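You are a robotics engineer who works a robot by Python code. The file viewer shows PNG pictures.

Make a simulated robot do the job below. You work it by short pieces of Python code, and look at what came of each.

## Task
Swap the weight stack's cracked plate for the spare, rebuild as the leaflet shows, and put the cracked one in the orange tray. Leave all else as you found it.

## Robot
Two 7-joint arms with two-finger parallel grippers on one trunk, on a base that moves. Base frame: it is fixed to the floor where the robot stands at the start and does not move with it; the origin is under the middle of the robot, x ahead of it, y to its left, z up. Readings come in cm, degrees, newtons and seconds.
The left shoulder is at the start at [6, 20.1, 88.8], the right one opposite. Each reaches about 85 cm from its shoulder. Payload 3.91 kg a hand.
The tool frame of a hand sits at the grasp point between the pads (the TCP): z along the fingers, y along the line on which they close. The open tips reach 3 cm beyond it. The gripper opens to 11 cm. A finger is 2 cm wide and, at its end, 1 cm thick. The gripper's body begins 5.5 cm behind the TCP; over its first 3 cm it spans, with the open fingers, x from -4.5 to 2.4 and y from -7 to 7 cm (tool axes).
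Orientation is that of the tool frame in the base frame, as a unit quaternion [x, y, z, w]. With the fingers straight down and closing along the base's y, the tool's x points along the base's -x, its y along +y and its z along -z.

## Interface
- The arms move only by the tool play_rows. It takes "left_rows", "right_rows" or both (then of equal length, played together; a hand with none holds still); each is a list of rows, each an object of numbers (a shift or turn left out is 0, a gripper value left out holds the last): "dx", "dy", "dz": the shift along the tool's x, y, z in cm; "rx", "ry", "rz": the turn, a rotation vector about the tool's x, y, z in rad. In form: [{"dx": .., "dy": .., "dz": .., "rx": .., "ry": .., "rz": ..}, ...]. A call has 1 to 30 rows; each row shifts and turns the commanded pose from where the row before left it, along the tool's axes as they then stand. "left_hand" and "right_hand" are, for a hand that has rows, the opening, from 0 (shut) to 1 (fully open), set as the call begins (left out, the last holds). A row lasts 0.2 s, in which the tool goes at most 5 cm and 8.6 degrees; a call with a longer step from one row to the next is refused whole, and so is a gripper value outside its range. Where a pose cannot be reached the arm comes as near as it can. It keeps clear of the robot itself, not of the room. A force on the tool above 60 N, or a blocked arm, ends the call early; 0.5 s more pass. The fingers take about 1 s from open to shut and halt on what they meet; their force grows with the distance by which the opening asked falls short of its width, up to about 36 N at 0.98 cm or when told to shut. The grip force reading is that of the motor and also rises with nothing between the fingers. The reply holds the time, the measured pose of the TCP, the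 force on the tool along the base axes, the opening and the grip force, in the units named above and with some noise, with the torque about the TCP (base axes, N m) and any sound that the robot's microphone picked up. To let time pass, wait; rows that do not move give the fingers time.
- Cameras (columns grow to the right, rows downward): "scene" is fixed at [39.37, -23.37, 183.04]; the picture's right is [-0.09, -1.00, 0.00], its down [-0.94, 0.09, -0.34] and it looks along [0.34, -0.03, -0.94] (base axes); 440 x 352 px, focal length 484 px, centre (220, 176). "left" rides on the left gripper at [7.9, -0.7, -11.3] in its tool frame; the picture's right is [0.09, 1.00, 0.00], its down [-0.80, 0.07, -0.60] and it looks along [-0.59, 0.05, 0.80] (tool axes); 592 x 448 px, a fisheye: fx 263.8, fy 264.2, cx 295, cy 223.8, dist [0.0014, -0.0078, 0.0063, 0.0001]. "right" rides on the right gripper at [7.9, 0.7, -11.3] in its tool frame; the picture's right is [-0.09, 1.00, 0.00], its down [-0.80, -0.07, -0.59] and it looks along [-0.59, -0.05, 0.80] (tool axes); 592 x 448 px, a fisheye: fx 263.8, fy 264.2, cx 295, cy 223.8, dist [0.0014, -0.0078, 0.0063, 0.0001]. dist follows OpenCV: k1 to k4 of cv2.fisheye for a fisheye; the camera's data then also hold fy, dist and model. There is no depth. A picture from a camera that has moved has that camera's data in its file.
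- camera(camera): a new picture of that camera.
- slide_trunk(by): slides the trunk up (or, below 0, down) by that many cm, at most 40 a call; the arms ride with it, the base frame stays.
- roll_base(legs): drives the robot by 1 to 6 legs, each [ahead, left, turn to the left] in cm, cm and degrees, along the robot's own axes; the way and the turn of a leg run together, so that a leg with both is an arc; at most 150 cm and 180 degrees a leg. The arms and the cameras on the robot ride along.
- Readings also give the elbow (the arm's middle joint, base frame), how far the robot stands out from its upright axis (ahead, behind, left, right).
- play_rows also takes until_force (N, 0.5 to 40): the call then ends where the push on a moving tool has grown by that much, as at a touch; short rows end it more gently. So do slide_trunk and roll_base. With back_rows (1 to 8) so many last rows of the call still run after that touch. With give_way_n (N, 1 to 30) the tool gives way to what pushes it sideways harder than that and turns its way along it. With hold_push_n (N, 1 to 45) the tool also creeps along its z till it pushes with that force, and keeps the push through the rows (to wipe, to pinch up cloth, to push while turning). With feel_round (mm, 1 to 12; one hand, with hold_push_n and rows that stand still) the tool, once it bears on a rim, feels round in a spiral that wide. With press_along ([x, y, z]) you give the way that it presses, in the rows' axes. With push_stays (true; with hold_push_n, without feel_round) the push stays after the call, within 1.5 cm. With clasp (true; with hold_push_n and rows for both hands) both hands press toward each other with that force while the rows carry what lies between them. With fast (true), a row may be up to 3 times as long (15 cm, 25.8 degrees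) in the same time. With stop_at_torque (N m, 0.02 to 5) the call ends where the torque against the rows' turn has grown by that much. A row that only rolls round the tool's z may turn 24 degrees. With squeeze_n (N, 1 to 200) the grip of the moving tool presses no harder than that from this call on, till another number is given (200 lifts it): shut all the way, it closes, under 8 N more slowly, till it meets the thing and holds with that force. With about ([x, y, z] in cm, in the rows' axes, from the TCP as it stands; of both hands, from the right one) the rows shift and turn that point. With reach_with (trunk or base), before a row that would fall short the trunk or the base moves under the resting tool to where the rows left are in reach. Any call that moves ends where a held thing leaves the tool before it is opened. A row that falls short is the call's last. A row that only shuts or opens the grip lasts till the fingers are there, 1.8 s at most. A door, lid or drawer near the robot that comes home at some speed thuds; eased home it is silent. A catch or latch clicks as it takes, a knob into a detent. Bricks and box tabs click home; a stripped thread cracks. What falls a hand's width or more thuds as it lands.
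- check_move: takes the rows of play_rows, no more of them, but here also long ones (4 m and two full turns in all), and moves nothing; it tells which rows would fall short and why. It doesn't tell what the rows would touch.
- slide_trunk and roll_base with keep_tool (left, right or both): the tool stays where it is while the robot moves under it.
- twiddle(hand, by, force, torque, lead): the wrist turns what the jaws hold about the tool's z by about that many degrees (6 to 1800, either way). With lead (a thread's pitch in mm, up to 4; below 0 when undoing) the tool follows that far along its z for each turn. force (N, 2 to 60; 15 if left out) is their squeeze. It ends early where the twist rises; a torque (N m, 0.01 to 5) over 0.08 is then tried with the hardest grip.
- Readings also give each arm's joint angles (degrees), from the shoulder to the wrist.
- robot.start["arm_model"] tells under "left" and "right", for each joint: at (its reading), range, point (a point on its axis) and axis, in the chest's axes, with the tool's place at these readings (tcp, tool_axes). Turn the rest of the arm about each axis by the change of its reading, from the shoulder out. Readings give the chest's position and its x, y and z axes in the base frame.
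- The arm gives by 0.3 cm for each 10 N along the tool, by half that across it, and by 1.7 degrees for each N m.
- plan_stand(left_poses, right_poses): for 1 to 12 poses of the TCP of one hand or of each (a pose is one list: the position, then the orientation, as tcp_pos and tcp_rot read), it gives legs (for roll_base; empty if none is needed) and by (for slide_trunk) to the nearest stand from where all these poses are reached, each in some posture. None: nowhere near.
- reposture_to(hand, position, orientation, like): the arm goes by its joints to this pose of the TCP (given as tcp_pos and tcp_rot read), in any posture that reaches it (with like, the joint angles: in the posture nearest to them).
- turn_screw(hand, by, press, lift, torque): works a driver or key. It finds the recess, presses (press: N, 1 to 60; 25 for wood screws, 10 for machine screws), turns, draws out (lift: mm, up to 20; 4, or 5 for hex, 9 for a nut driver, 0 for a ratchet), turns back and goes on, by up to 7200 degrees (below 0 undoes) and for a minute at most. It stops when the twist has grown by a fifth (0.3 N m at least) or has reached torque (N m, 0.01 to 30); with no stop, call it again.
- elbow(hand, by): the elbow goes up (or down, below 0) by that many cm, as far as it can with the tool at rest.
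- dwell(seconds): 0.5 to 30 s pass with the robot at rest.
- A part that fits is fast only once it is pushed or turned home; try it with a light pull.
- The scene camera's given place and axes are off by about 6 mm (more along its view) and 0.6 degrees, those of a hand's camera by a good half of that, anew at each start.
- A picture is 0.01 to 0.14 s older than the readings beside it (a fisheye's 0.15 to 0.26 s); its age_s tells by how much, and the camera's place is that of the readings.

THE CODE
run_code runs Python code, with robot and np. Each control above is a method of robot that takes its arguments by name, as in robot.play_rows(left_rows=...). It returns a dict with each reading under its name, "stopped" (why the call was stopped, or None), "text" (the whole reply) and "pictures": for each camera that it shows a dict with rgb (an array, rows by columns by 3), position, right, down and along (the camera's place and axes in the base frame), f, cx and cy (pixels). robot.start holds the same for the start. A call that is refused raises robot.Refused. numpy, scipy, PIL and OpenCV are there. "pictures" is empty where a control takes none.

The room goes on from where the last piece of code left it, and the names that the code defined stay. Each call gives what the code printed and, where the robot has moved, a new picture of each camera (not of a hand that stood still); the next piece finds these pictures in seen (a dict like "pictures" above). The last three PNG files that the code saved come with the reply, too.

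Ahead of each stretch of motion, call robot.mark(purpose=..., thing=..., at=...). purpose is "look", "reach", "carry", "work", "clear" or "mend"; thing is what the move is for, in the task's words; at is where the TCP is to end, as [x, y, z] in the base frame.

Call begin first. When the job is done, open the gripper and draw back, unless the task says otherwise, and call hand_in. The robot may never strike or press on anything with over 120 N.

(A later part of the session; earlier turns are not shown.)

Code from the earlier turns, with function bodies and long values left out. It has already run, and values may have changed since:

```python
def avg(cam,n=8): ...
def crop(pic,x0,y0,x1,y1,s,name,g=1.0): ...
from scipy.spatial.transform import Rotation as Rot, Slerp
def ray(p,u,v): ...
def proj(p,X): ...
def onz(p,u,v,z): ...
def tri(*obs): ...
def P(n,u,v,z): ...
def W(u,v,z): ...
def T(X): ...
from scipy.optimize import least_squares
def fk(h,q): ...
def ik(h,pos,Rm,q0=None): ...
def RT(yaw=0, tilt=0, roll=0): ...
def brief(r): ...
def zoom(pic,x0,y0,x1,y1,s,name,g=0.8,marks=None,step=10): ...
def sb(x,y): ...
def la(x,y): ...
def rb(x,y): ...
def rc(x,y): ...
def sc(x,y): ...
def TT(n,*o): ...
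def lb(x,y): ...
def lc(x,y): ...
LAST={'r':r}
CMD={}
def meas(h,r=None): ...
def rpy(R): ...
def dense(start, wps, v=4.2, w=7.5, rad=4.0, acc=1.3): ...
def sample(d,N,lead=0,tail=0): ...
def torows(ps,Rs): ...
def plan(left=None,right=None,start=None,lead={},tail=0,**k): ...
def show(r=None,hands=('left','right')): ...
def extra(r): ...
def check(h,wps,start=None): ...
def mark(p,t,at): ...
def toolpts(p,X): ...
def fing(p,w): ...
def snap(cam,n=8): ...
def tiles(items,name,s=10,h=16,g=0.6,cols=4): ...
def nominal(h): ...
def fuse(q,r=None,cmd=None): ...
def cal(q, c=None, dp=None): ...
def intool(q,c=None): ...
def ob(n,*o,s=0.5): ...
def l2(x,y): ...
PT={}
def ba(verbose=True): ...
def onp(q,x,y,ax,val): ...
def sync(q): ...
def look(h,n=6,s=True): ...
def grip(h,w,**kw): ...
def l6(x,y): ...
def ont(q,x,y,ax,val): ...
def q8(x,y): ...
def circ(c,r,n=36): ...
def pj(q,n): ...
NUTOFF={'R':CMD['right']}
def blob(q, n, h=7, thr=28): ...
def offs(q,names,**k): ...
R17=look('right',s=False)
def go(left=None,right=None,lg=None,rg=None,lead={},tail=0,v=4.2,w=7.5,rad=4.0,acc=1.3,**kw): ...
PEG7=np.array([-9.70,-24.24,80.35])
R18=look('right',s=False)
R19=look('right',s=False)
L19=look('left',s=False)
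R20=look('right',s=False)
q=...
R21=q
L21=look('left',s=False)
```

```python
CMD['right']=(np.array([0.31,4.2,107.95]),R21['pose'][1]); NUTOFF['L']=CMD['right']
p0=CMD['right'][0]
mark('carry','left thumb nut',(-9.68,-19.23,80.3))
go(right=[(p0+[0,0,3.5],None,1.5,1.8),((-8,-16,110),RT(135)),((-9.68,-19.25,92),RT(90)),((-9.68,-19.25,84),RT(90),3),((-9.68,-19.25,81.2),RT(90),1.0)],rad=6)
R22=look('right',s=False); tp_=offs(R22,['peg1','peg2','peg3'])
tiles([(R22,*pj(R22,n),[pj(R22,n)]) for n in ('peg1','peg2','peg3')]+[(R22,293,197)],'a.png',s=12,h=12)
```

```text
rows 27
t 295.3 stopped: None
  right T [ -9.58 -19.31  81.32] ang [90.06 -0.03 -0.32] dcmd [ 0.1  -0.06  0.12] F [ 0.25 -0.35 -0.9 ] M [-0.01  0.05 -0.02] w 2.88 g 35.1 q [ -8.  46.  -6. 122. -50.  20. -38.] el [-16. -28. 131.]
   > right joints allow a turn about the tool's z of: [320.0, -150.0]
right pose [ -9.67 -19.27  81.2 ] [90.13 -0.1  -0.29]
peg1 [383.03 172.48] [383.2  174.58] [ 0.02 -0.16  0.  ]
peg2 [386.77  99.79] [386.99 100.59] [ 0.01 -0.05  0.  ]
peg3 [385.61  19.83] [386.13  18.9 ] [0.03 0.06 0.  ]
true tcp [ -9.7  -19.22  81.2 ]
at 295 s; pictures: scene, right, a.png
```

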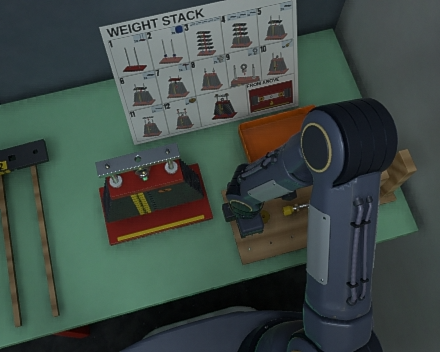

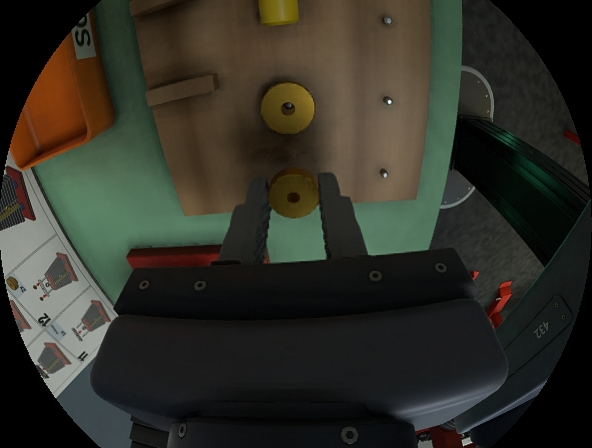

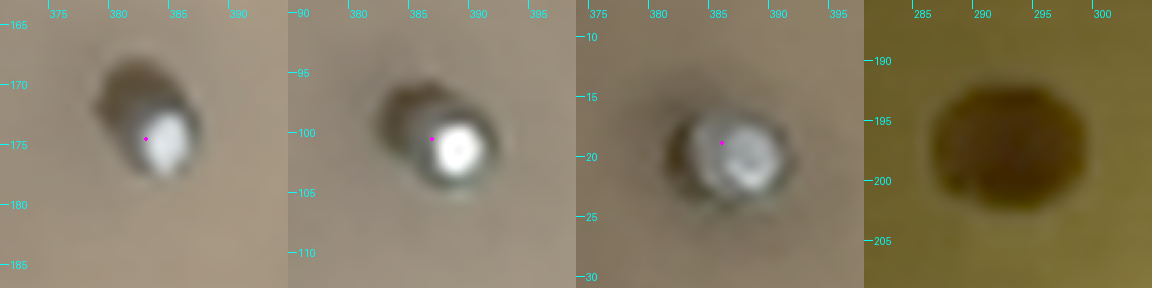

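```python
def locate(q,obs,s=0.4,prior=0.12):
    # obs: list of (point, pixel); solves the hand's small pose error
    def f(d):
        c=cal(q,dp=d); return np.r_[np.concatenate([(proj(c,PT[n] if isinstance(n,str) else n)-px)/s for n,px in obs]),d[:3]/prior,d[3:]/0.08]
    r_=least_squares(f,np.zeros(6),loss='soft_l1'); q['dp']=r_.x; p,R=cal(q)['tp']; print('located',p,rpy(R),'res',(r_.fun[:-6]*s).round(1)); return p
pt=locate(R22,[(n,blob(R22,n)) for n in ('peg1','peg2','peg3')])
d=PT['peg6']-(pt+cal(R22)['tp'][1]@np.array([0,0,3.5])); d[2]=0; print(d)
c0=CMD['right'][0]+d
go(right=[(c0+[0,0,-0.2],RT(90),0.25,0.1),(c0+[0,0,-1.6],RT(90),0.25)],acc=0.2,until_force=3)
R23=look('right',s=False); locate(R23,[(n,blob(R23,n)) for n in ('peg1','peg2','peg3')])
```

```text
located [ -9.6  -19.28  81.51] [90.12 -0.1  -0.29] res [-0.   0.2 -0.2  0.   0.1 -0.2]
[-0.08  0.06  0.  ]
rows 8
t 297.2 stopped: stopped in row 7 (right hand): the force on the tool changed by as much as was asked; the commanded pose now lies on the row's line, as far along as the tool got
  right T [ -9.83 -19.25  80.26] ang [90.06 -0.03 -0.32] dcmd [-0.07 -0.06 -0.  ] F [ 0.38 -0.17 -0.6 ] M [-0.02  0.01 -0.01] w 2.88 g 34.6 q [ -9.  48.  -8. 122. -51.  18. -36.] el [-16. -27. 130.]
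   > right joints allow a turn about the tool's z of: [320.0, -150.0]
   > stopped in row 7 (right hand): the force on the tool changed by as much as was asked; the commanded pose now lies on the row's line, as far along as the tool got
right pose [ -9.81 -19.26  80.3 ] [90.14 -0.04 -0.26]
located [ -9.76 -19.29  80.17] [90.12 -0.03 -0.27] res [-0.1  0.  -0.6 -0.2  0.6  0.1]
at 297 s; pictures: scene, right
```

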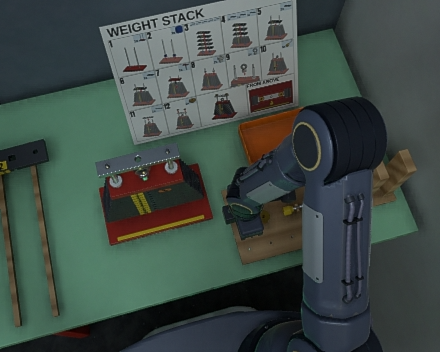

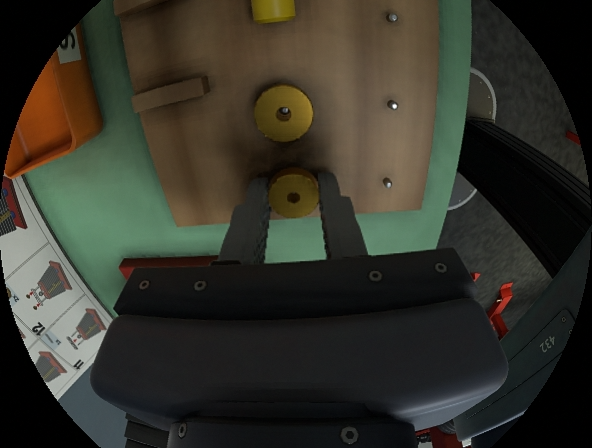

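```python
PEG6=CMD['right'][0].copy()
mark('clear','left thumb nut',PEG6+[0,0,4])
grip('right',4.6)
mark('reach','top bar',(0.33,-1.32,105.1))
go(right=[(PEG6+[0,0,6],RT(90),2.5,3),((-8.5,-17,108),RT(90)),((0.33,-1.32,113),RT(90)),((0.33,-1.32,108.3),RT(90),1.5)],rad=7)
R24=look('right',s=False); L24=look('left',s=False)
zoom(R24,230,60,370,270,5,'a.png',0.6,proj(cal(R24),[PT['barhole'],(0.37,-6.81,104.3),(0.31,4.19,104.3),(0.37,-6.81,103.45),(0.31,4.19,103.45)])); zoom(L24,270,190,340,270,10,'b.png',0.6)
```

```text
t 298.0 stopped: None
  right T [ -9.64 -19.23  80.18] ang [90.05 -0.19 -0.31] dcmd [ 0.12 -0.04 -0.08] F [0.56 0.31 0.  ] M [-0.02  0.01 -0.01] w 4.58 g 0.0 q [ -9.  48.  -8. 122. -51.  18. -36.] el [-16. -27. 131.]
   > right joints allow a turn about the tool's z of: [320.0, -150.0]
rows 17
t 301.8 stopped: None
  right T [  0.26  -1.36 108.06] ang [90.05 -0.11 -0.4 ] dcmd [-0.07 -0.04 -0.24] F [-0.31  0.56  0.6 ] M [ 0.02 -0.01 -0.02] w 4.58 g 0.0 q [-24.  40.  16.  78. -27.  78. -43.] el [-20. -24. 135.]
   > right joints allow a turn about the tool's z of: [270.0, -140.0]
right pose [  0.34  -1.31 108.17] [90.13 -0.12 -0.36]
left pose [ -3.07  24.85 111.11] [-90.06   0.05 -34.92]
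at 302 s; pictures: scene, right, a.png, b.png
```

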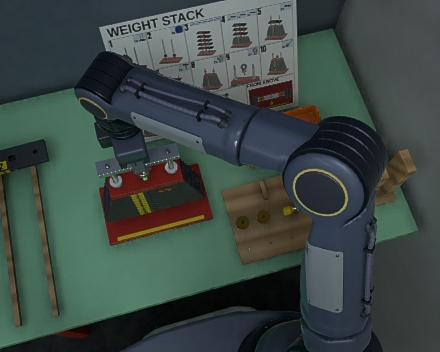

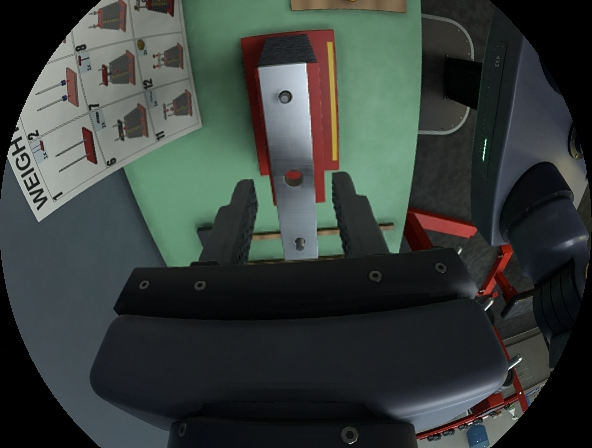

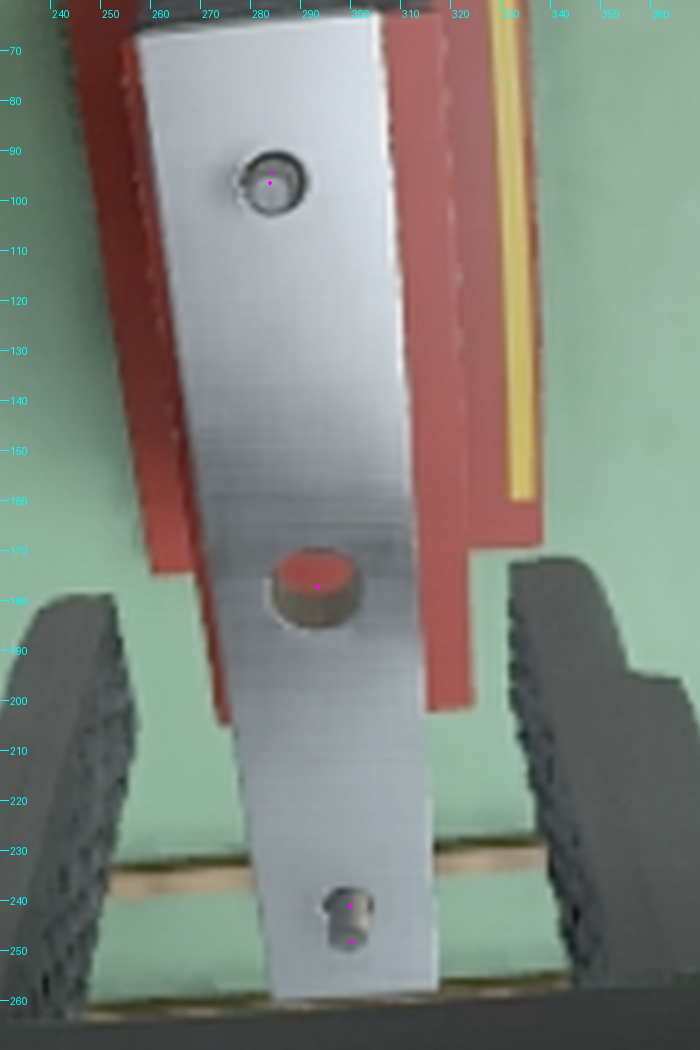

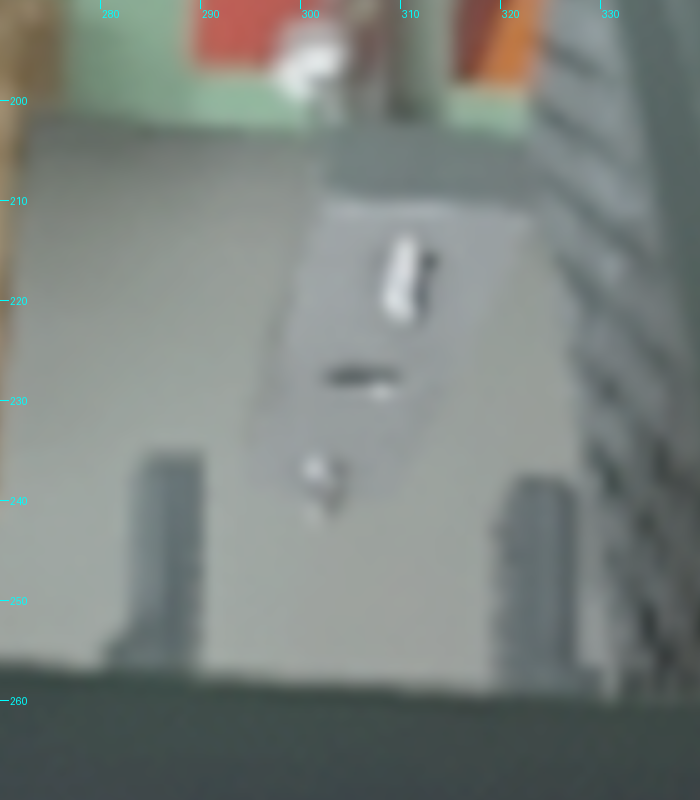

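```python
print(onp(R24,284.6,96.4,2,103.45),onp(R24,299.6,241.0,2,103.45),onp(R24,293.2,177.6,2,103.45))
print('studs',onp(R24,284.2,97.8,2,104.3),onp(R24,299.6,247,2,104.3))
print('edges',[onp(R24,x,y,2,103.45) for x,y in [(257.4,67.6),(306.3,62.5),(284.2,259.5),(317.6,258)]])
CMD['right']=(CMD['right'][0],R24['pose'][1])
RB=RT(90.2)
go(right=[((0.34,-1.32,105.2),RB,1.5)],acc=0.6)
grip('right',0)
R25=look('right',s=False)
zoom(R25,230,60,370,270,5,'a.png',0.6)
```

```text
[  0.37  -6.69 103.45] [  0.35   4.16 103.45] [  0.36  -1.3  103.45]
studs [  0.36  -6.74 104.3 ] [  0.36   4.04 104.3 ]
edges [array([  1.74,  -8.61, 103.45]), array([ -1.04,  -8.62, 103.45]), array([  1.77,   6.04, 103.45]), array([ -0.99,   6.13, 103.45])]
rows 5
t 303.1 stopped: None
  right T [  0.41  -1.19 105.23] ang [90.06 -0.06  0.25] dcmd [0.07 0.13 0.03] F [ 0.67 -0.22  0.2 ] M [0.01 0.02 0.  ] w 4.58 g 0.0 q [-23.  41.  16.  81. -28.  73. -43.] el [-20. -23. 135.]
   > right joints allow a turn about the tool's z of: [270.0, -150.0]
t 304.3 stopped: None
  right T [  0.39  -1.18 105.22] ang [90.06 -0.12  0.5 ] dcmd [0.05 0.14 0.02] F [ 0.57 -0.2   0.2 ] M [-0.12  0.    0.02] w 2.77 g 36.0 q [-23.  41.  16.  81. -27.  73. -43.] el [-20. -23. 135.]
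   > right joints allow a turn about the tool's z of: [270.0, -150.0]
right pose [  0.38  -1.26 105.23] [90.12 -0.09  0.5 ]
at 304 s; pictures: scene, right, a.png
```

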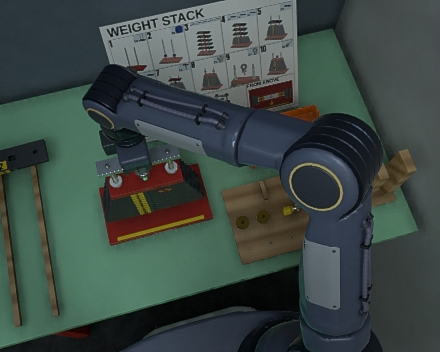

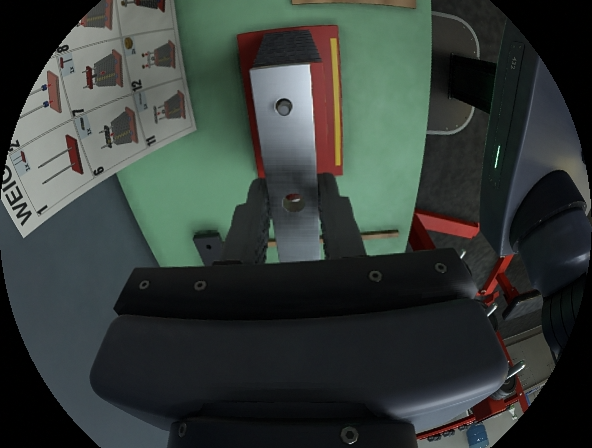

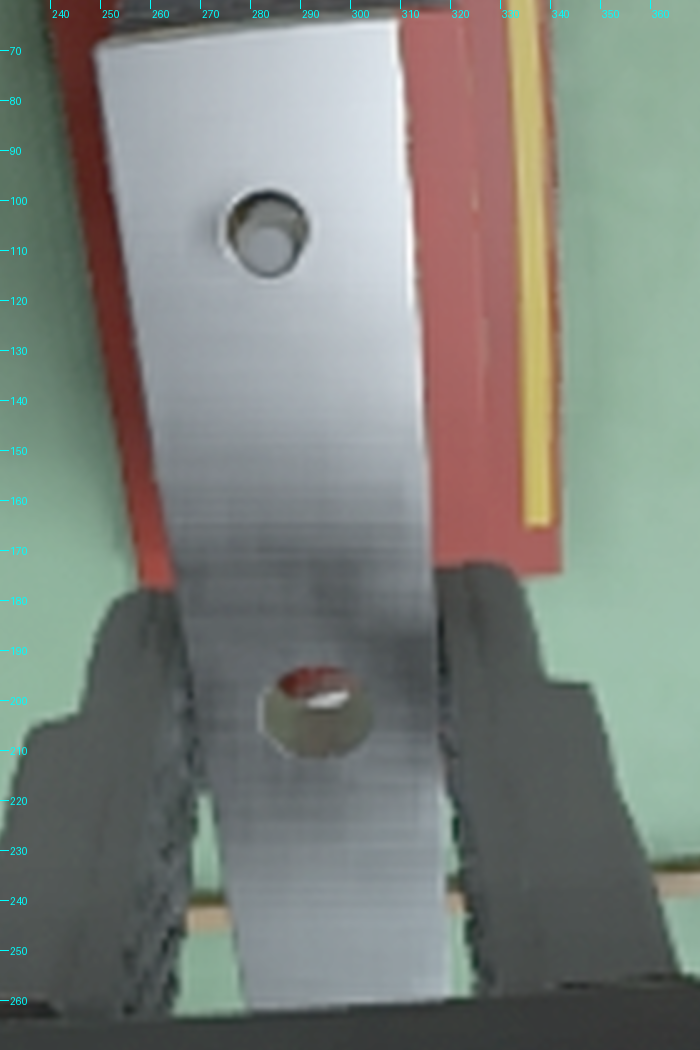

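```python
BAR=CMD['right'][0].copy()
mark('carry','top bar',(-3.3,-29.1,81))
r=go(right=[(BAR+[0,0,3.0],RB,0.5)],acc=0.3,until_force=12)
R26=look('right',s=False); L26=look('left',s=False)
zoom(R26,230,60,370,270,5,'a.png',0.6); zoom(L26,270,190,340,270,10,'b.png',0.6)
print('rests',[onp(R17,x,y,2,77.9) for x,y in [(206,66),(131,85),(225,165),(157,178)]])
zoom(R17,110,40,250,200,6,'c.png',0.7)
```

```text
rows 8
t 306.2 stopped: None
  right T [  0.29  -1.34 107.99] ang [90.06 -0.03  0.57] dcmd [-0.05 -0.02 -0.21] F [ 0.59  0.51 -1.  ] M [ 0.    0.02 -0.01] w 2.77 g 35.9 q [-24.  40.  16.  78. -26.  77. -44.] el [-21. -24. 135.]
   > right joints allow a turn about the tool's z of: [270.0, -140.0]
right pose [  0.31  -1.24 107.98] [90.17 -0.1   0.57]
left pose [ -3.06  24.86 111.1 ] [-90.07   0.04 -34.92]
rests [array([ -6.17, -32.14,  77.9 ]), array([ -1.59, -32.29,  77.9 ]), array([ -6.13, -26.53,  77.9 ]), array([ -1.5 , -26.34,  77.9 ])]
at 306 s; pictures: scene, right, a.png, b.png, c.png
```

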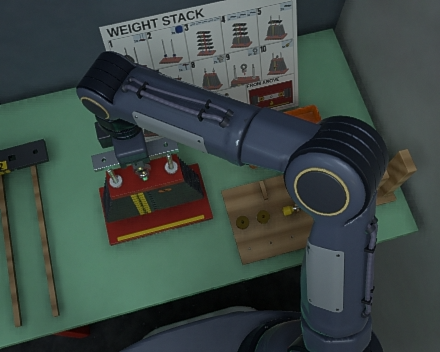

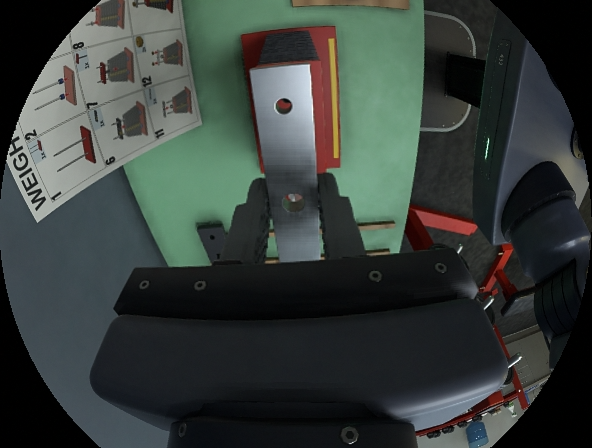

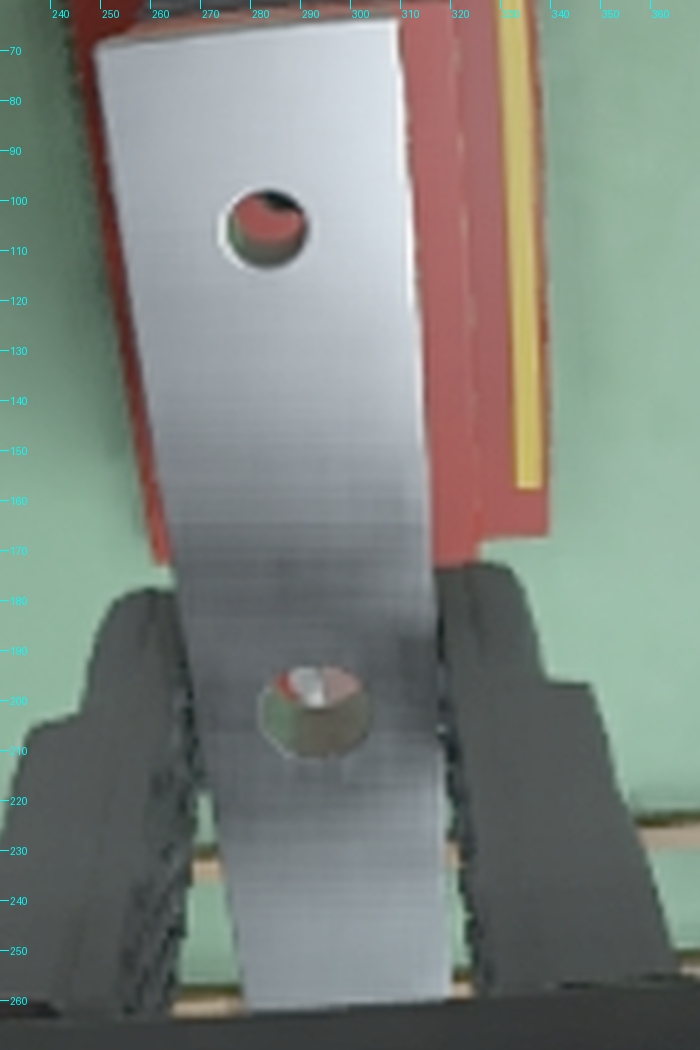

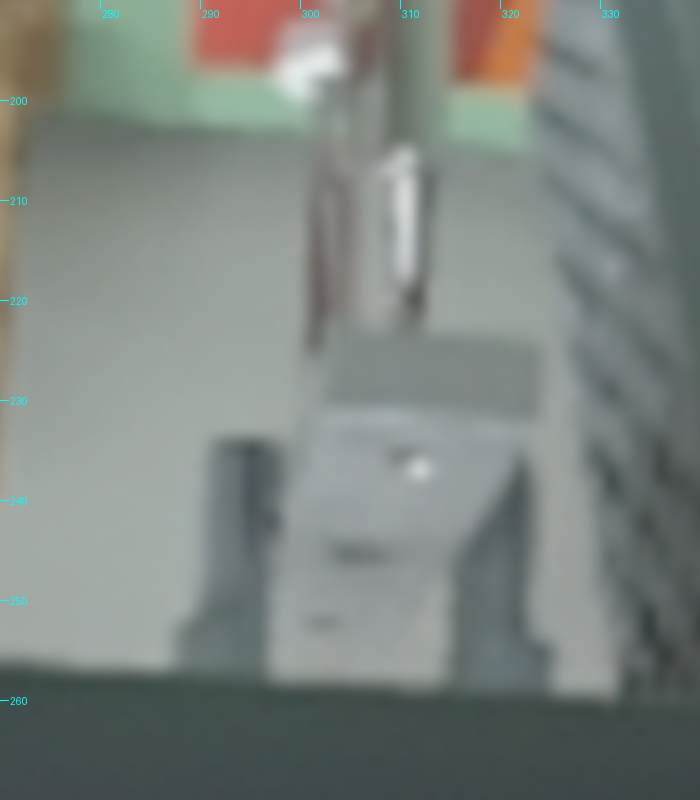

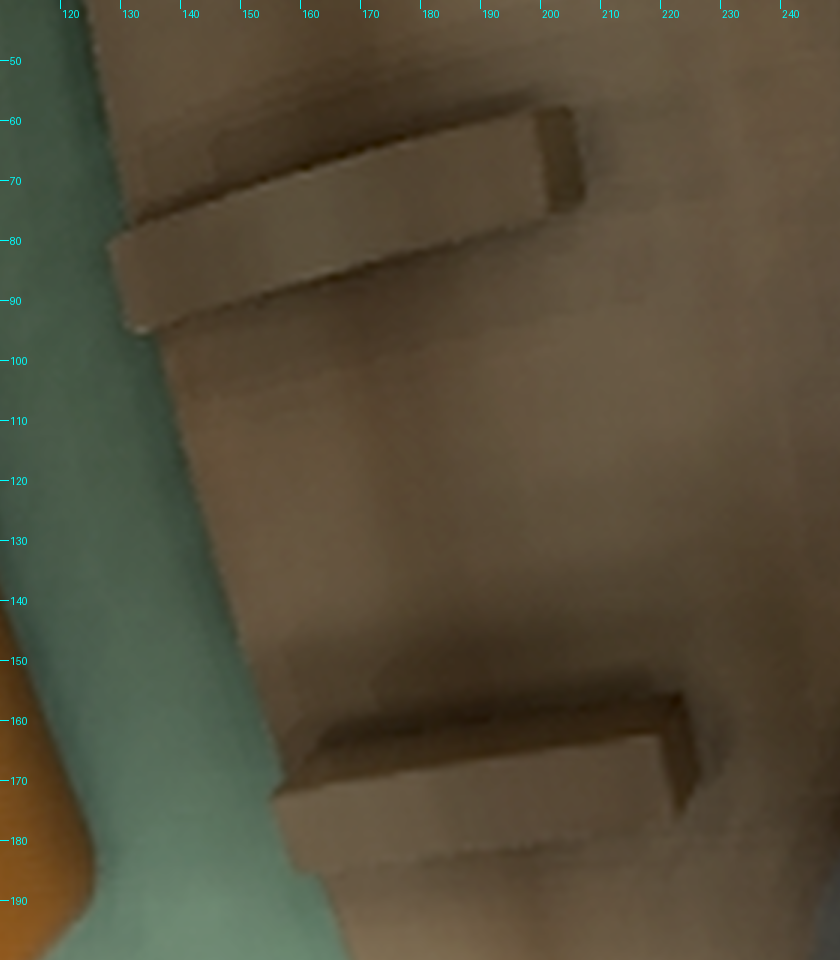

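```python
REST=np.array([-3.6,-29.25,80.5])
go(right=[(BAR+[-0.8,-1,5],RB,2.0,2),((-4,-22,109),RB),(REST+[0,0,14],RB),(REST+[0,0,1.0],RB,3)],rad=8)
r=go(right=[(REST+[0,0,-0.6],RB,0.3)],acc=0.3,until_force=3)
R27=look('right',s=False)
```

```text
rows 17
t 309.9 stopped: None
  right T [ -3.56 -29.14  81.14] ang [90.22 -0.14  0.34] dcmd [ 0.04  0.11 -0.36] F [ 0.97  0.95 -1.6 ] M [-0.02  0.02 -0.01] w 2.77 g 36.0 q [ 10.  44.  -2. 109. -40.  28. -67.] el [-17. -35. 129.]
   > right joints allow a turn about the tool's z of: [330.0, -120.0]
rows 7
t 311.3 stopped: stopped in row 4 (right hand): the force on the tool changed by as much as was asked; the commanded pose now lies on the row's line, as far along as the tool got
  right T [ -3.77 -29.14  80.68] ang [90.22 -0.22  0.26] dcmd [-0.17  0.11  0.  ] F [-1.5   0.15 -1.2 ] M [-0.02 -0.01 -0.03] w 2.77 g 35.7 q [ 10.  45.  -3. 109. -40.  28. -66.] el [-17. -35. 129.]
   > right joints allow a turn about the tool's z of: [330.0, -130.0]
   > stopped in row 4 (right hand): the force on the tool changed by as much as was asked; the commanded pose now lies on the row's line, as far along as the tool got
right pose [ -3.72 -29.12  80.64] [90.22 -0.2   0.3 ]
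at 311 s; pictures: scene, right
```

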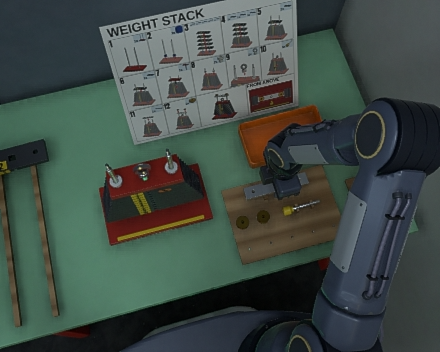

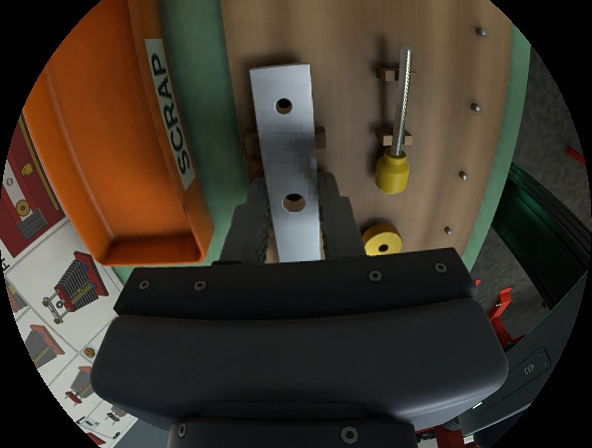

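```python
REST=CMD['right'][0].copy()
mark('clear','top bar',REST+[0,0,4])
grip('right',4.6)
R28=look('right',s=False)
CMD['right']=(REST,Rot.from_euler('x',0.3,degrees=True).as_matrix()@RB)
RH=RT(-89.9)
mark('reach','head plate',(0.35,-1.15,97))
go(right=[(REST+[0,0,4],RB,2.5)],acc=2.0) if False else None
go(right=[(REST+[0,0,5],RB,2.5,2.5),((-4,-24,104),RT(10)),((-1,-10,114),RT(-55)),((0.35,-1.15,114),RH),((0.35,-1.15,108.5),RH,1.5)],rad=7,w=8.0)
R29=look('right',s=False); L29=look('left',s=False)
zoom(R29,210,50,380,270,5,'a.png',0.6,proj(cal(R29),[(0.36,-6.8,104.3),(0.34,4.17,104.3),(0.35,-1.32,95.2),PT['headFL'],PT['headFR']])); zoom(L29,270,140,340,270,8,'b.png',0.6)
```

```text
t 311.9 stopped: None
  right T [ -3.5  -29.04  80.72] ang [90.22 -0.22  0.26] dcmd [0.1  0.21 0.04] F [0.28 0.46 0.7 ] M [-0.   -0.01 -0.01] w 4.57 g 0.2 q [ 11.  45.  -2. 109. -40.  28. -67.] el [-17. -35. 129.]
   > right joints allow a turn about the tool's z of: [330.0, -130.0]
right pose [ -3.49 -29.04  80.73] [90.2  -0.26  0.27]
rows 29
t 318.1 stopped: None
  right T [  0.2   -1.01 108.53] ang [-89.78  -0.09  -0.07] dcmd [-0.15  0.14  0.03] F [-0.21 -0.07 -0.1 ] M [ 0.01 -0.   -0.02] w 4.57 g 0.1 q [-46.  40. -18.  77.  -6.  75. 122.] el [-25. -17. 137.]
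   > right joints allow a turn about the tool's z of: [90.0, -320.0]
right pose [  0.22  -1.01 108.54] [-89.81  -0.07  -0.09]
left pose [ -3.07  24.87 111.09] [-90.07   0.04 -34.92]
at 318 s; pictures: scene, right, a.png, b.png
```

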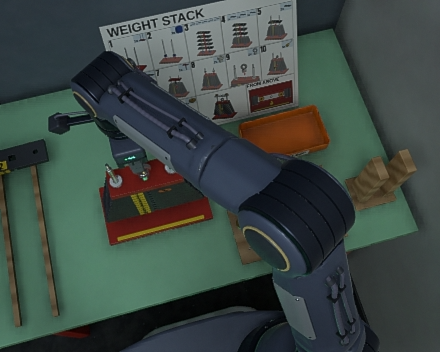

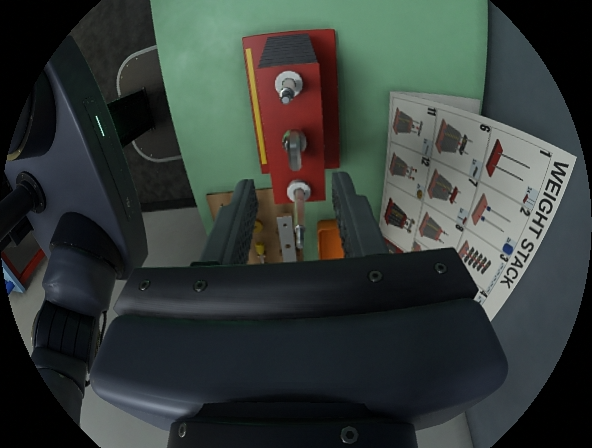

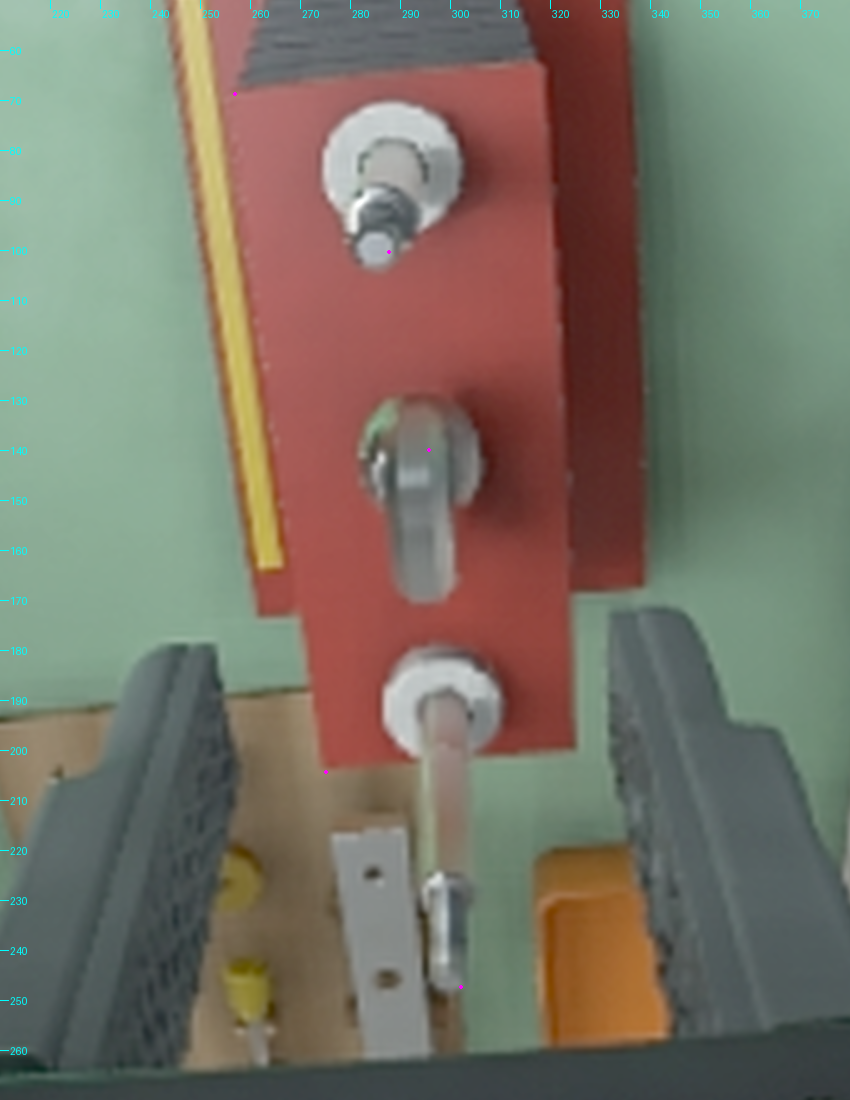

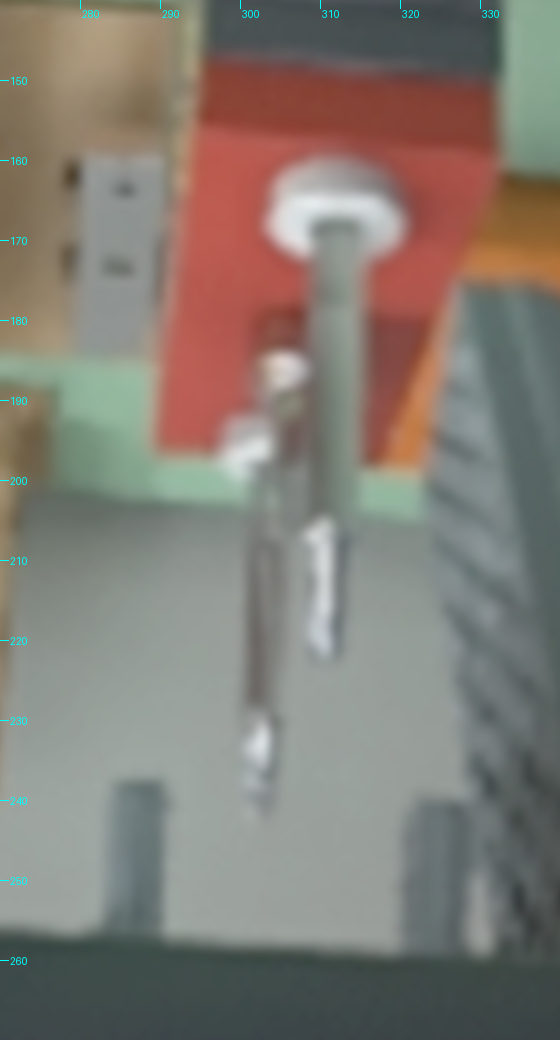

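```python
ob('studL',(R29,285.0,99.6),(R24,299.6,247.0),s=0.4); ob('studR',(R29,299.6,246.3),(R24,284.2,97.8),(R25,283.4,109.0),s=0.4)
ob('studL',(L29,310.6,221.6),s=1.0); ob('studR',(L29,302.0,241.2),s=1.0)
ob('headFL',(R29,255.8,67.5),(R24,324.6,201.2),s=0.5); ob('headFR',(R29,274.6,203.3),s=0.5)
ob('headBL',(R29,318.6,62.2),(R24,274,205),(L29,332,158.5),s=0.6)
ob('baseFR',(R29,261.5,173),s=0.7); ob('strR',(R29,264,163.5),s=0.5); ob('baseFL',(R24,338.5,169),(R25,342.5,174.5),s=0.7); ob('strL',(R24,334.5,159.8),(R25,337.5,164.8),s=0.5)
ob('barhole',(R24,293.2,177.6),s=0.4)
ba(['studL','studR','headFL','headFR','headBL','baseFL','baseFR','strL','strR','barhole','nutL','nutR'])
print(cal(R29)['tp'][0],onp(R29,325.2,199.5,2,95.2))
print('bush',onp(R29,288.4,83.8,2,95.9),onp(R29,298.4,191.8,2,95.9))
```

```text
left [[1.6, 0.6], [1.5, -0.5], [-0.9, -0.6], [-0.8, 0.9], [-0.2, 0.1], [0.1, -0.1], [0.0, 0.1], [-0.1, -0.0]]
right [[0.0, -0.3], [0.2, 0.6], [-0.3, 0.2], [-0.9, -0.1], [-0.1, -0.0], [0.0, -0.1], [0.1, 0.0], [-0.1, 0.0]]
nutR [  0.37  -6.79 104.8 ] [0.4 0.4 0.3 0.4 0.5 0.2]
nutL [  0.3    4.22 104.98] [0.3 0.5 0.4 0.3 0.6 0.1 0.1]
barhole [  0.31  -1.29 103.47] [0.1 0.2 0.2 0.2 0.3 0.1 0.3]
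baseFL [-6.63 10.55 77.18] [0.4 0.2 0.2 0.3 0.5 0.6]
baseFR [ -6.6  -13.14  77.02] [0.5 0.4 0.5 0.3 0.3]
strL [-5.9   8.81 77.18] [0.3 0.2 0.1 0.4 0.3 0.1]
strR [ -5.91 -11.27  77.21] [0.3 0.2 0.2 0.3 0.4]
headFL [-2.44  5.91 95.13] [0.2 0.5 0.1 0.4 0.1 0.2]
headFR [-2.47 -8.43 95.13] [0.6 0.3 0.4 0.6 0.1]
studL [  0.29   4.15 104.23] [0.1 0.1 0.4]
studR [  0.3   -6.72 104.35] [0.2 0.1 0.1 0.7]
headBL [ 3.05  5.89 95.11] [0.3 0.2 0.4]
{'left': array([-0.09,  0.06,  0.22, -0.14, -0.44,  0.02]), 'right': array([-0.09,  0.07,  0.31, -0.09, -0.09, -0.01]), 'scene': array([-0.79, -0.35,  0.85, -0.45, -0.2 , -0.32])} [ 0.96  2.32  4.55 -6.26  2.35  2.49 -6.27]
[[0.0, 0.0, 0.0, -0.0, 0.0, -0.0], [-0.03, -0.03, -0.01, -0.01, -0.04, 0.03], [-0.05, 0.02, -0.0, -0.0, 0.04, 0.02], [0.05, 0.03, -0.04, -0.02, -0.0, -0.01], [0.01, -0.01, 0.03, -0.03, -0.0, 0.02], [-0.02, 0.02, 0.06, 0.0, 0.03, -0.02], [-0.0, -0.04, 0.02, -0.02, 0.0, 0.02], [-0.04, 0.02, 0.01, 0.02, 0.03, 0.0], [-0.09, -0.01, -0.05, -0.0, 0.04, -0.05], [-0.03, -0.07, -0.03, -0.02, -0.01, -0.0], [0.09, -0.07, 0.01, -0.04, 0.02, 0.01], [0.08, 0.05, 0.03, 0.01, -0.01, -0.0], [-0.02, 0.09, -0.02, -0.01, 0.01, -0.0], [0.04, 0.01, -0.03, 0.01, -0.01, 0.0], [0.03, -0.0, 0.02, -0.01, -0.01, 0.02]]
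[  0.31  -1.07 108.55] [ 3.07 -8.36 95.2 ]
bush [ 0.29  4.16 95.9 ] [ 0.27 -6.77 95.9 ]
at 318 s; pictures: none, as the robot has not moved
```

```python
go(right=[((0.34,-1.2,96.95),RH,2.0)],rg=7.6,until_force=8)
R30=look('right',s=False); L30=look('left',s=False)
zoom(L30,230,130,380,270,7,'b.png',0.6)
```

```text
rows 8
t 323.2 stopped: None
  right T [ 0.34 -1.12 96.95] ang [-89.78  -0.06   0.25] dcmd [-0.    0.08  0.  ] F [-0.76  0.33  0.2 ] M [0.03 0.05 0.  ] w 7.59 g 0.1 q [-42.  48. -18.  87.  -5.  56. 122.] el [-22. -15. 135.]
   > right joints allow a turn about the tool's z of: [90.0, -330.0]
right pose [ 0.39 -1.07 96.96] [-89.77  -0.07   0.29]
left pose [ -3.07  24.88 111.09] [-90.07   0.04 -34.92]
at 323 s; pictures: scene, right, b.png
```

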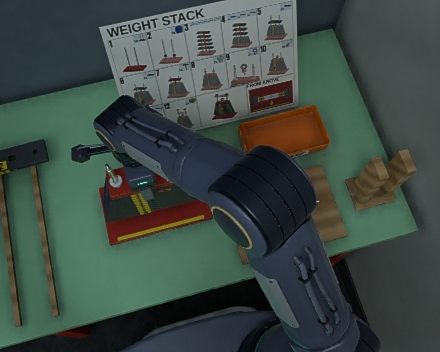

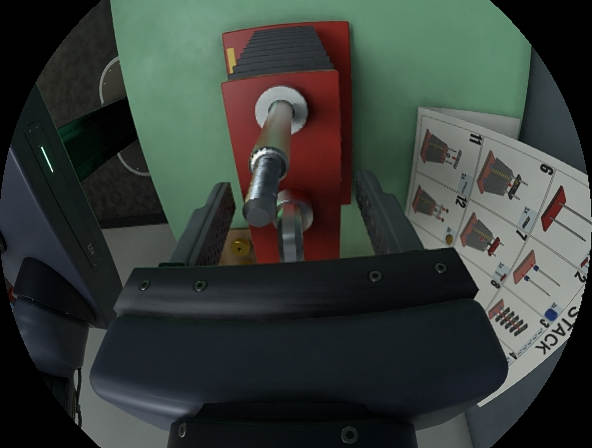

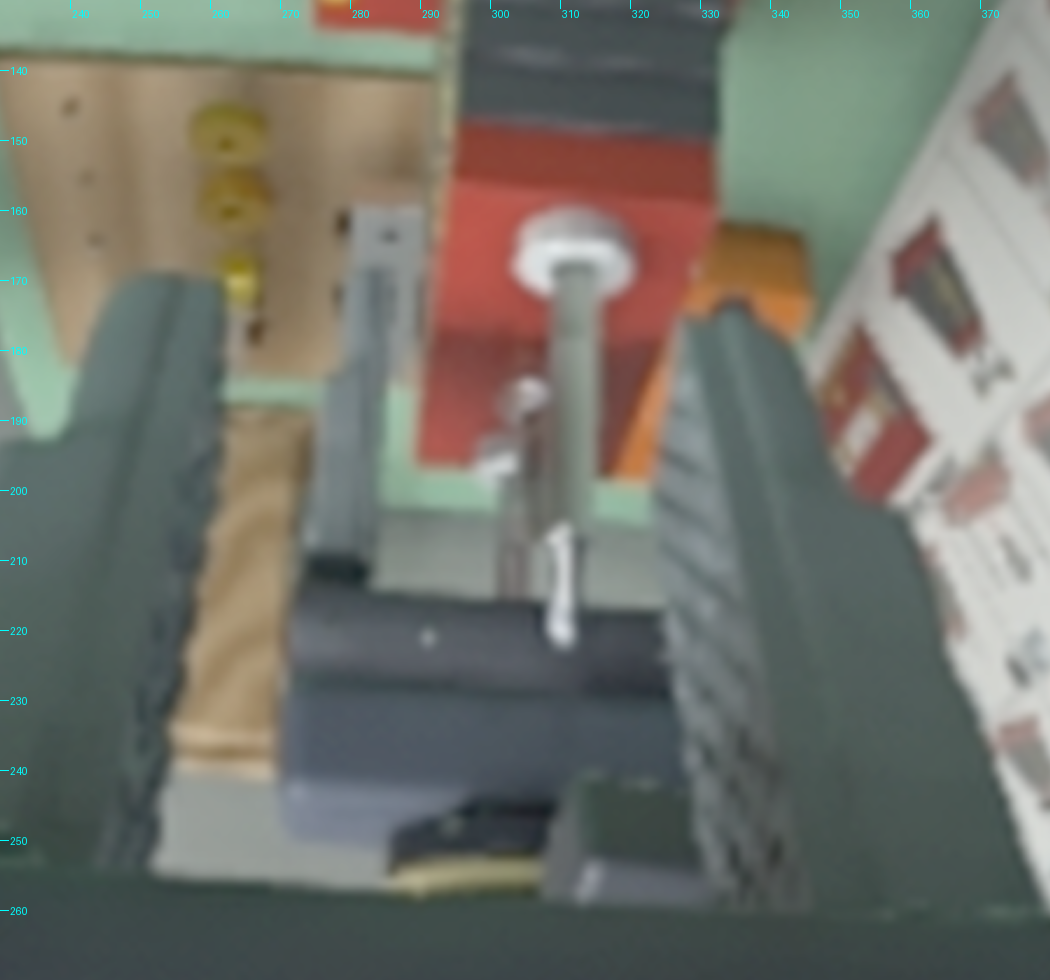

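```python
grip('right',0)
HEAD=CMD['right'][0].copy(); R31=look('right',s=False)
mark('carry','head plate',(-9.5,-50.4,96))
go(right=[(HEAD+[0,0,17.5],RH,2.0)],acc=0.5,until_force=28)
R32=look('right',s=False); L32=look('left',s=False)
zoom(L32,230,130,380,270,7,'b.png',0.6); zoom(R32,210,50,380,270,5,'a.png',0.6)
```

```text
t 324.5 stopped: None
  right T [ 0.42 -1.04 96.86] ang [-89.78  -0.15   0.17] dcmd [ 0.08  0.16 -0.09] F [-1.18 -0.41 -0.1 ] M [ 0.05  0.04 -0.02] w 5.58 g 36.6 q [-42.  48. -18.  87.  -5.  56. 122.] el [-22. -15. 135.]
   > right joints allow a turn about the tool's z of: [90.0, -330.0]
right pose [ 0.38 -1.04 96.97] [-89.75  -0.17   0.15]
rows 13
t 332.4 stopped: None
  right T [  0.32  -1.11 114.48] ang [-89.78  -0.15   0.17] dcmd [-0.02  0.09  0.03] F [ -0.    -0.61 -11.7 ] M [ 0.02  0.01 -0.02] w 5.58 g 36.2 q [-47.  38. -19.  69.  -5.  85. 122.] el [-26. -18. 138.]
   > right joints allow a turn about the tool's z of: [90.0, -320.0]
right pose [  0.36  -1.1  114.5 ] [-89.75  -0.19   0.16]
left pose [ -3.05  24.87 111.08] [-90.07   0.04 -34.92]
at 332 s; pictures: scene, right, b.png, a.png
```

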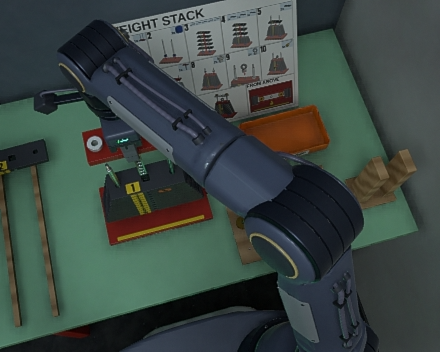

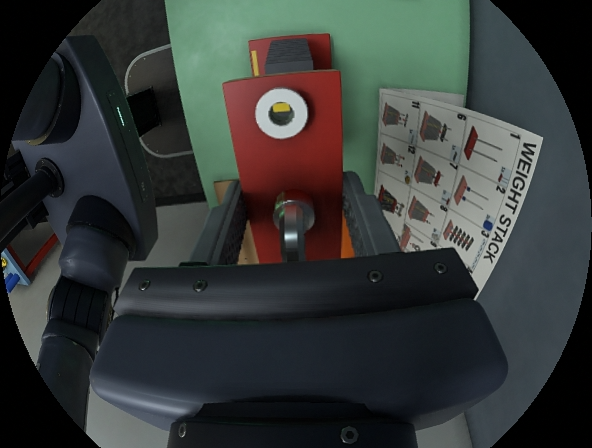

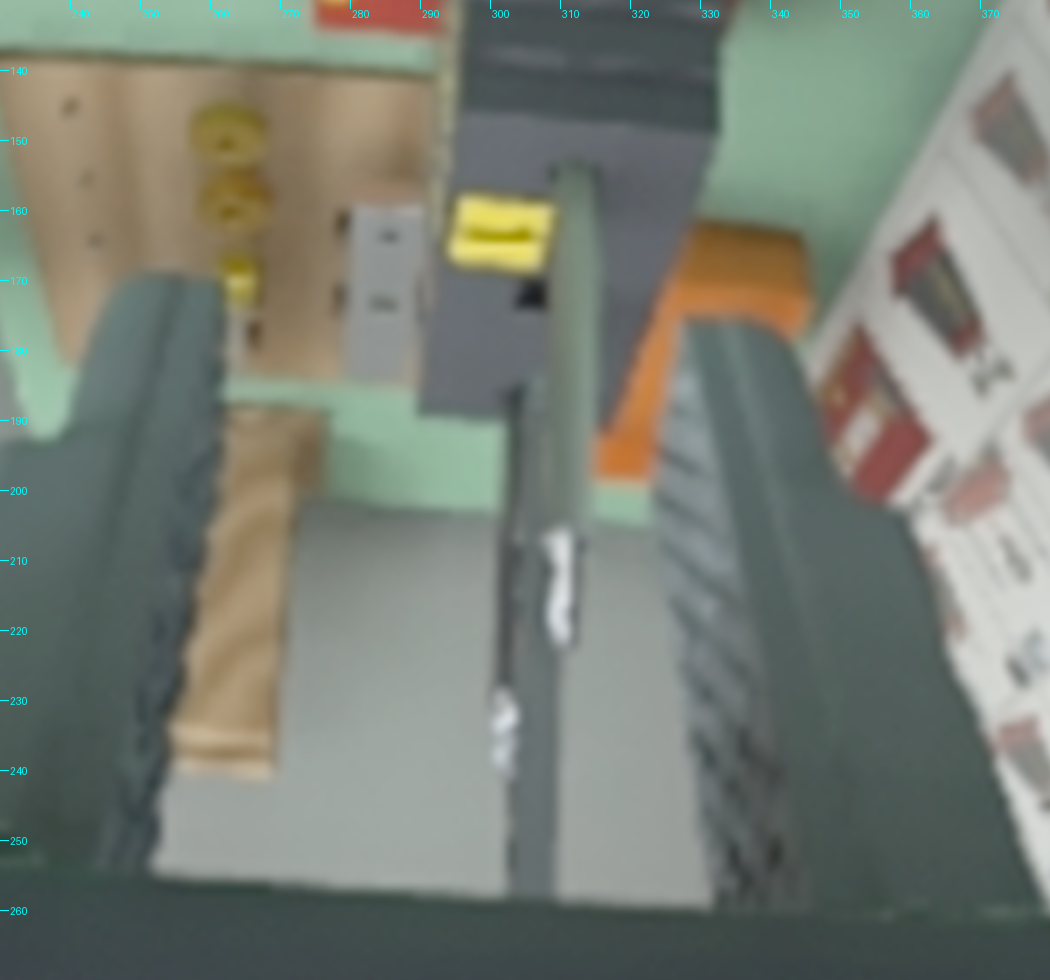

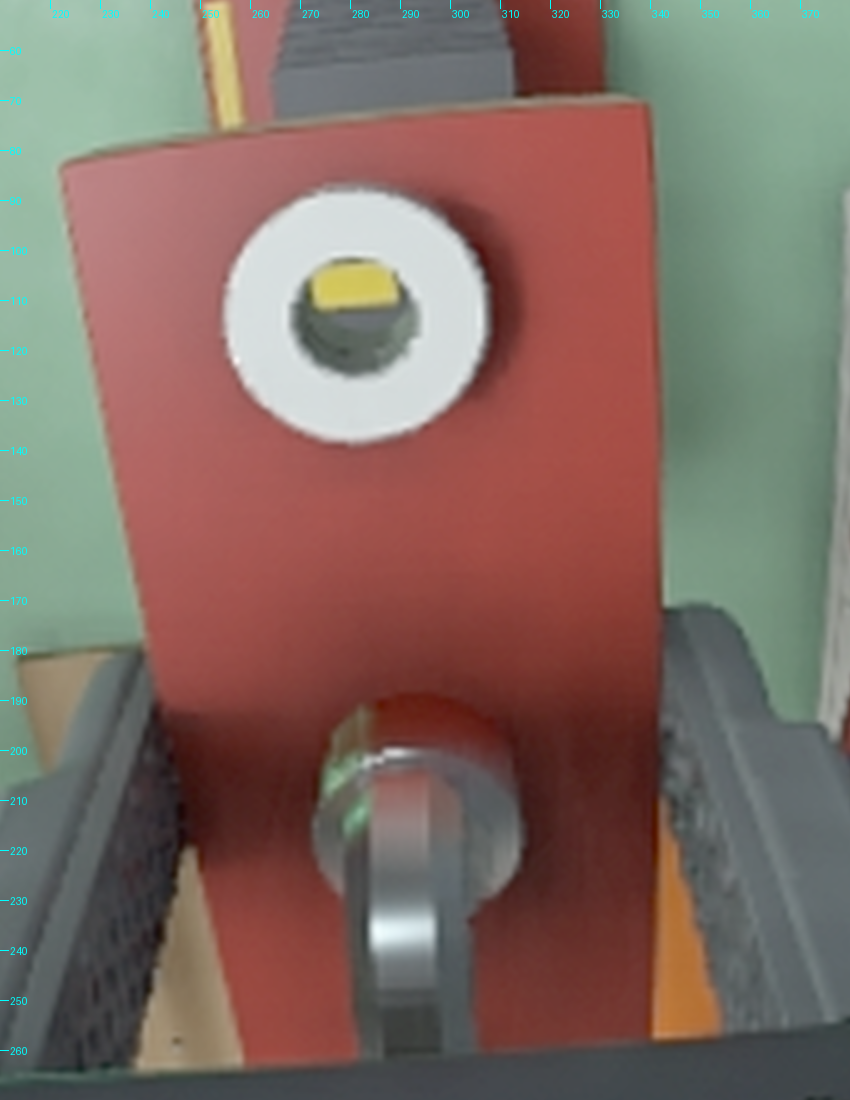

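```python
print('stem tip',onp(L32,305.5,183,1,-1.27),'posts',PT['postA'],PT['postB'])
STAND=np.array([-9.55,-50.3,95.9]); RL=RT(-89.9)
wr=[(HEAD+[-8.5,-0.5,18],RH,2.5,4),((-9.55,-50.3,114.5),RH,4.0,3.0),((-9.55,-50.3,97.4),RH,2.5)]
check('right',wr)
go(right=wr,left=[((0.3,6,113),RT(-89.9,8)),((0.3,-0.9,112),RL),((0.3,-0.9,108.5),RL,1.5)],lead={'left':16},lg=7.6,acc=0.9)
R33=look('right',s=False); L33=look('left',s=False); S33=snap('scene')
zoom(L33,210,50,380,270,5,'a.png',0.6,proj(cal(L33),[PT['studL'],PT['studR'],(0.3,-1.27,93.65)])); zoom(R33,150,20,450,270,3.5,'b.png',0.6)
```

```text
stem tip [-0.06 -1.27 95.7 ] posts [ -9.65 -47.67  92.45] [ -9.61 -53.6   92.56]
every row is in reach
rows 29
t 339.2 stopped: None
  left T [  0.19  -1.25 108.48] ang [-89.94   0.09   0.07] dcmd [-0.11 -0.35 -0.02] F [ 0.3  -0.05 -0.6 ] M [-0.01 -0.03 -0.02] w 7.64 g 0.2 q [ -70.   56.  -73.   82. -147.  -80.   90.] el [-31.  -1. 135.]
  right T [ -9.38 -50.24  97.45] ang [-89.78  -0.22   0.26] dcmd [0.17 0.06 0.05] F [  0.49  -0.08 -10.5 ] M [0.01 0.03 0.02] w 5.58 g 36.2 q [ -1.  22. -47.  99.   2.  52.  47.] el [-28. -34. 137.]
   > left joints allow a turn about the tool's z of: [270.0, -100.0]
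   > right joints allow a turn about the tool's z of: [170.0, -240.0]
right pose [ -9.38 -50.22  97.44] [-89.83  -0.23   0.27]
left pose [  0.25  -1.2  108.44] [-89.99   0.05   0.05]
at 339 s; pictures: scene, right, left, a.png, b.png
```

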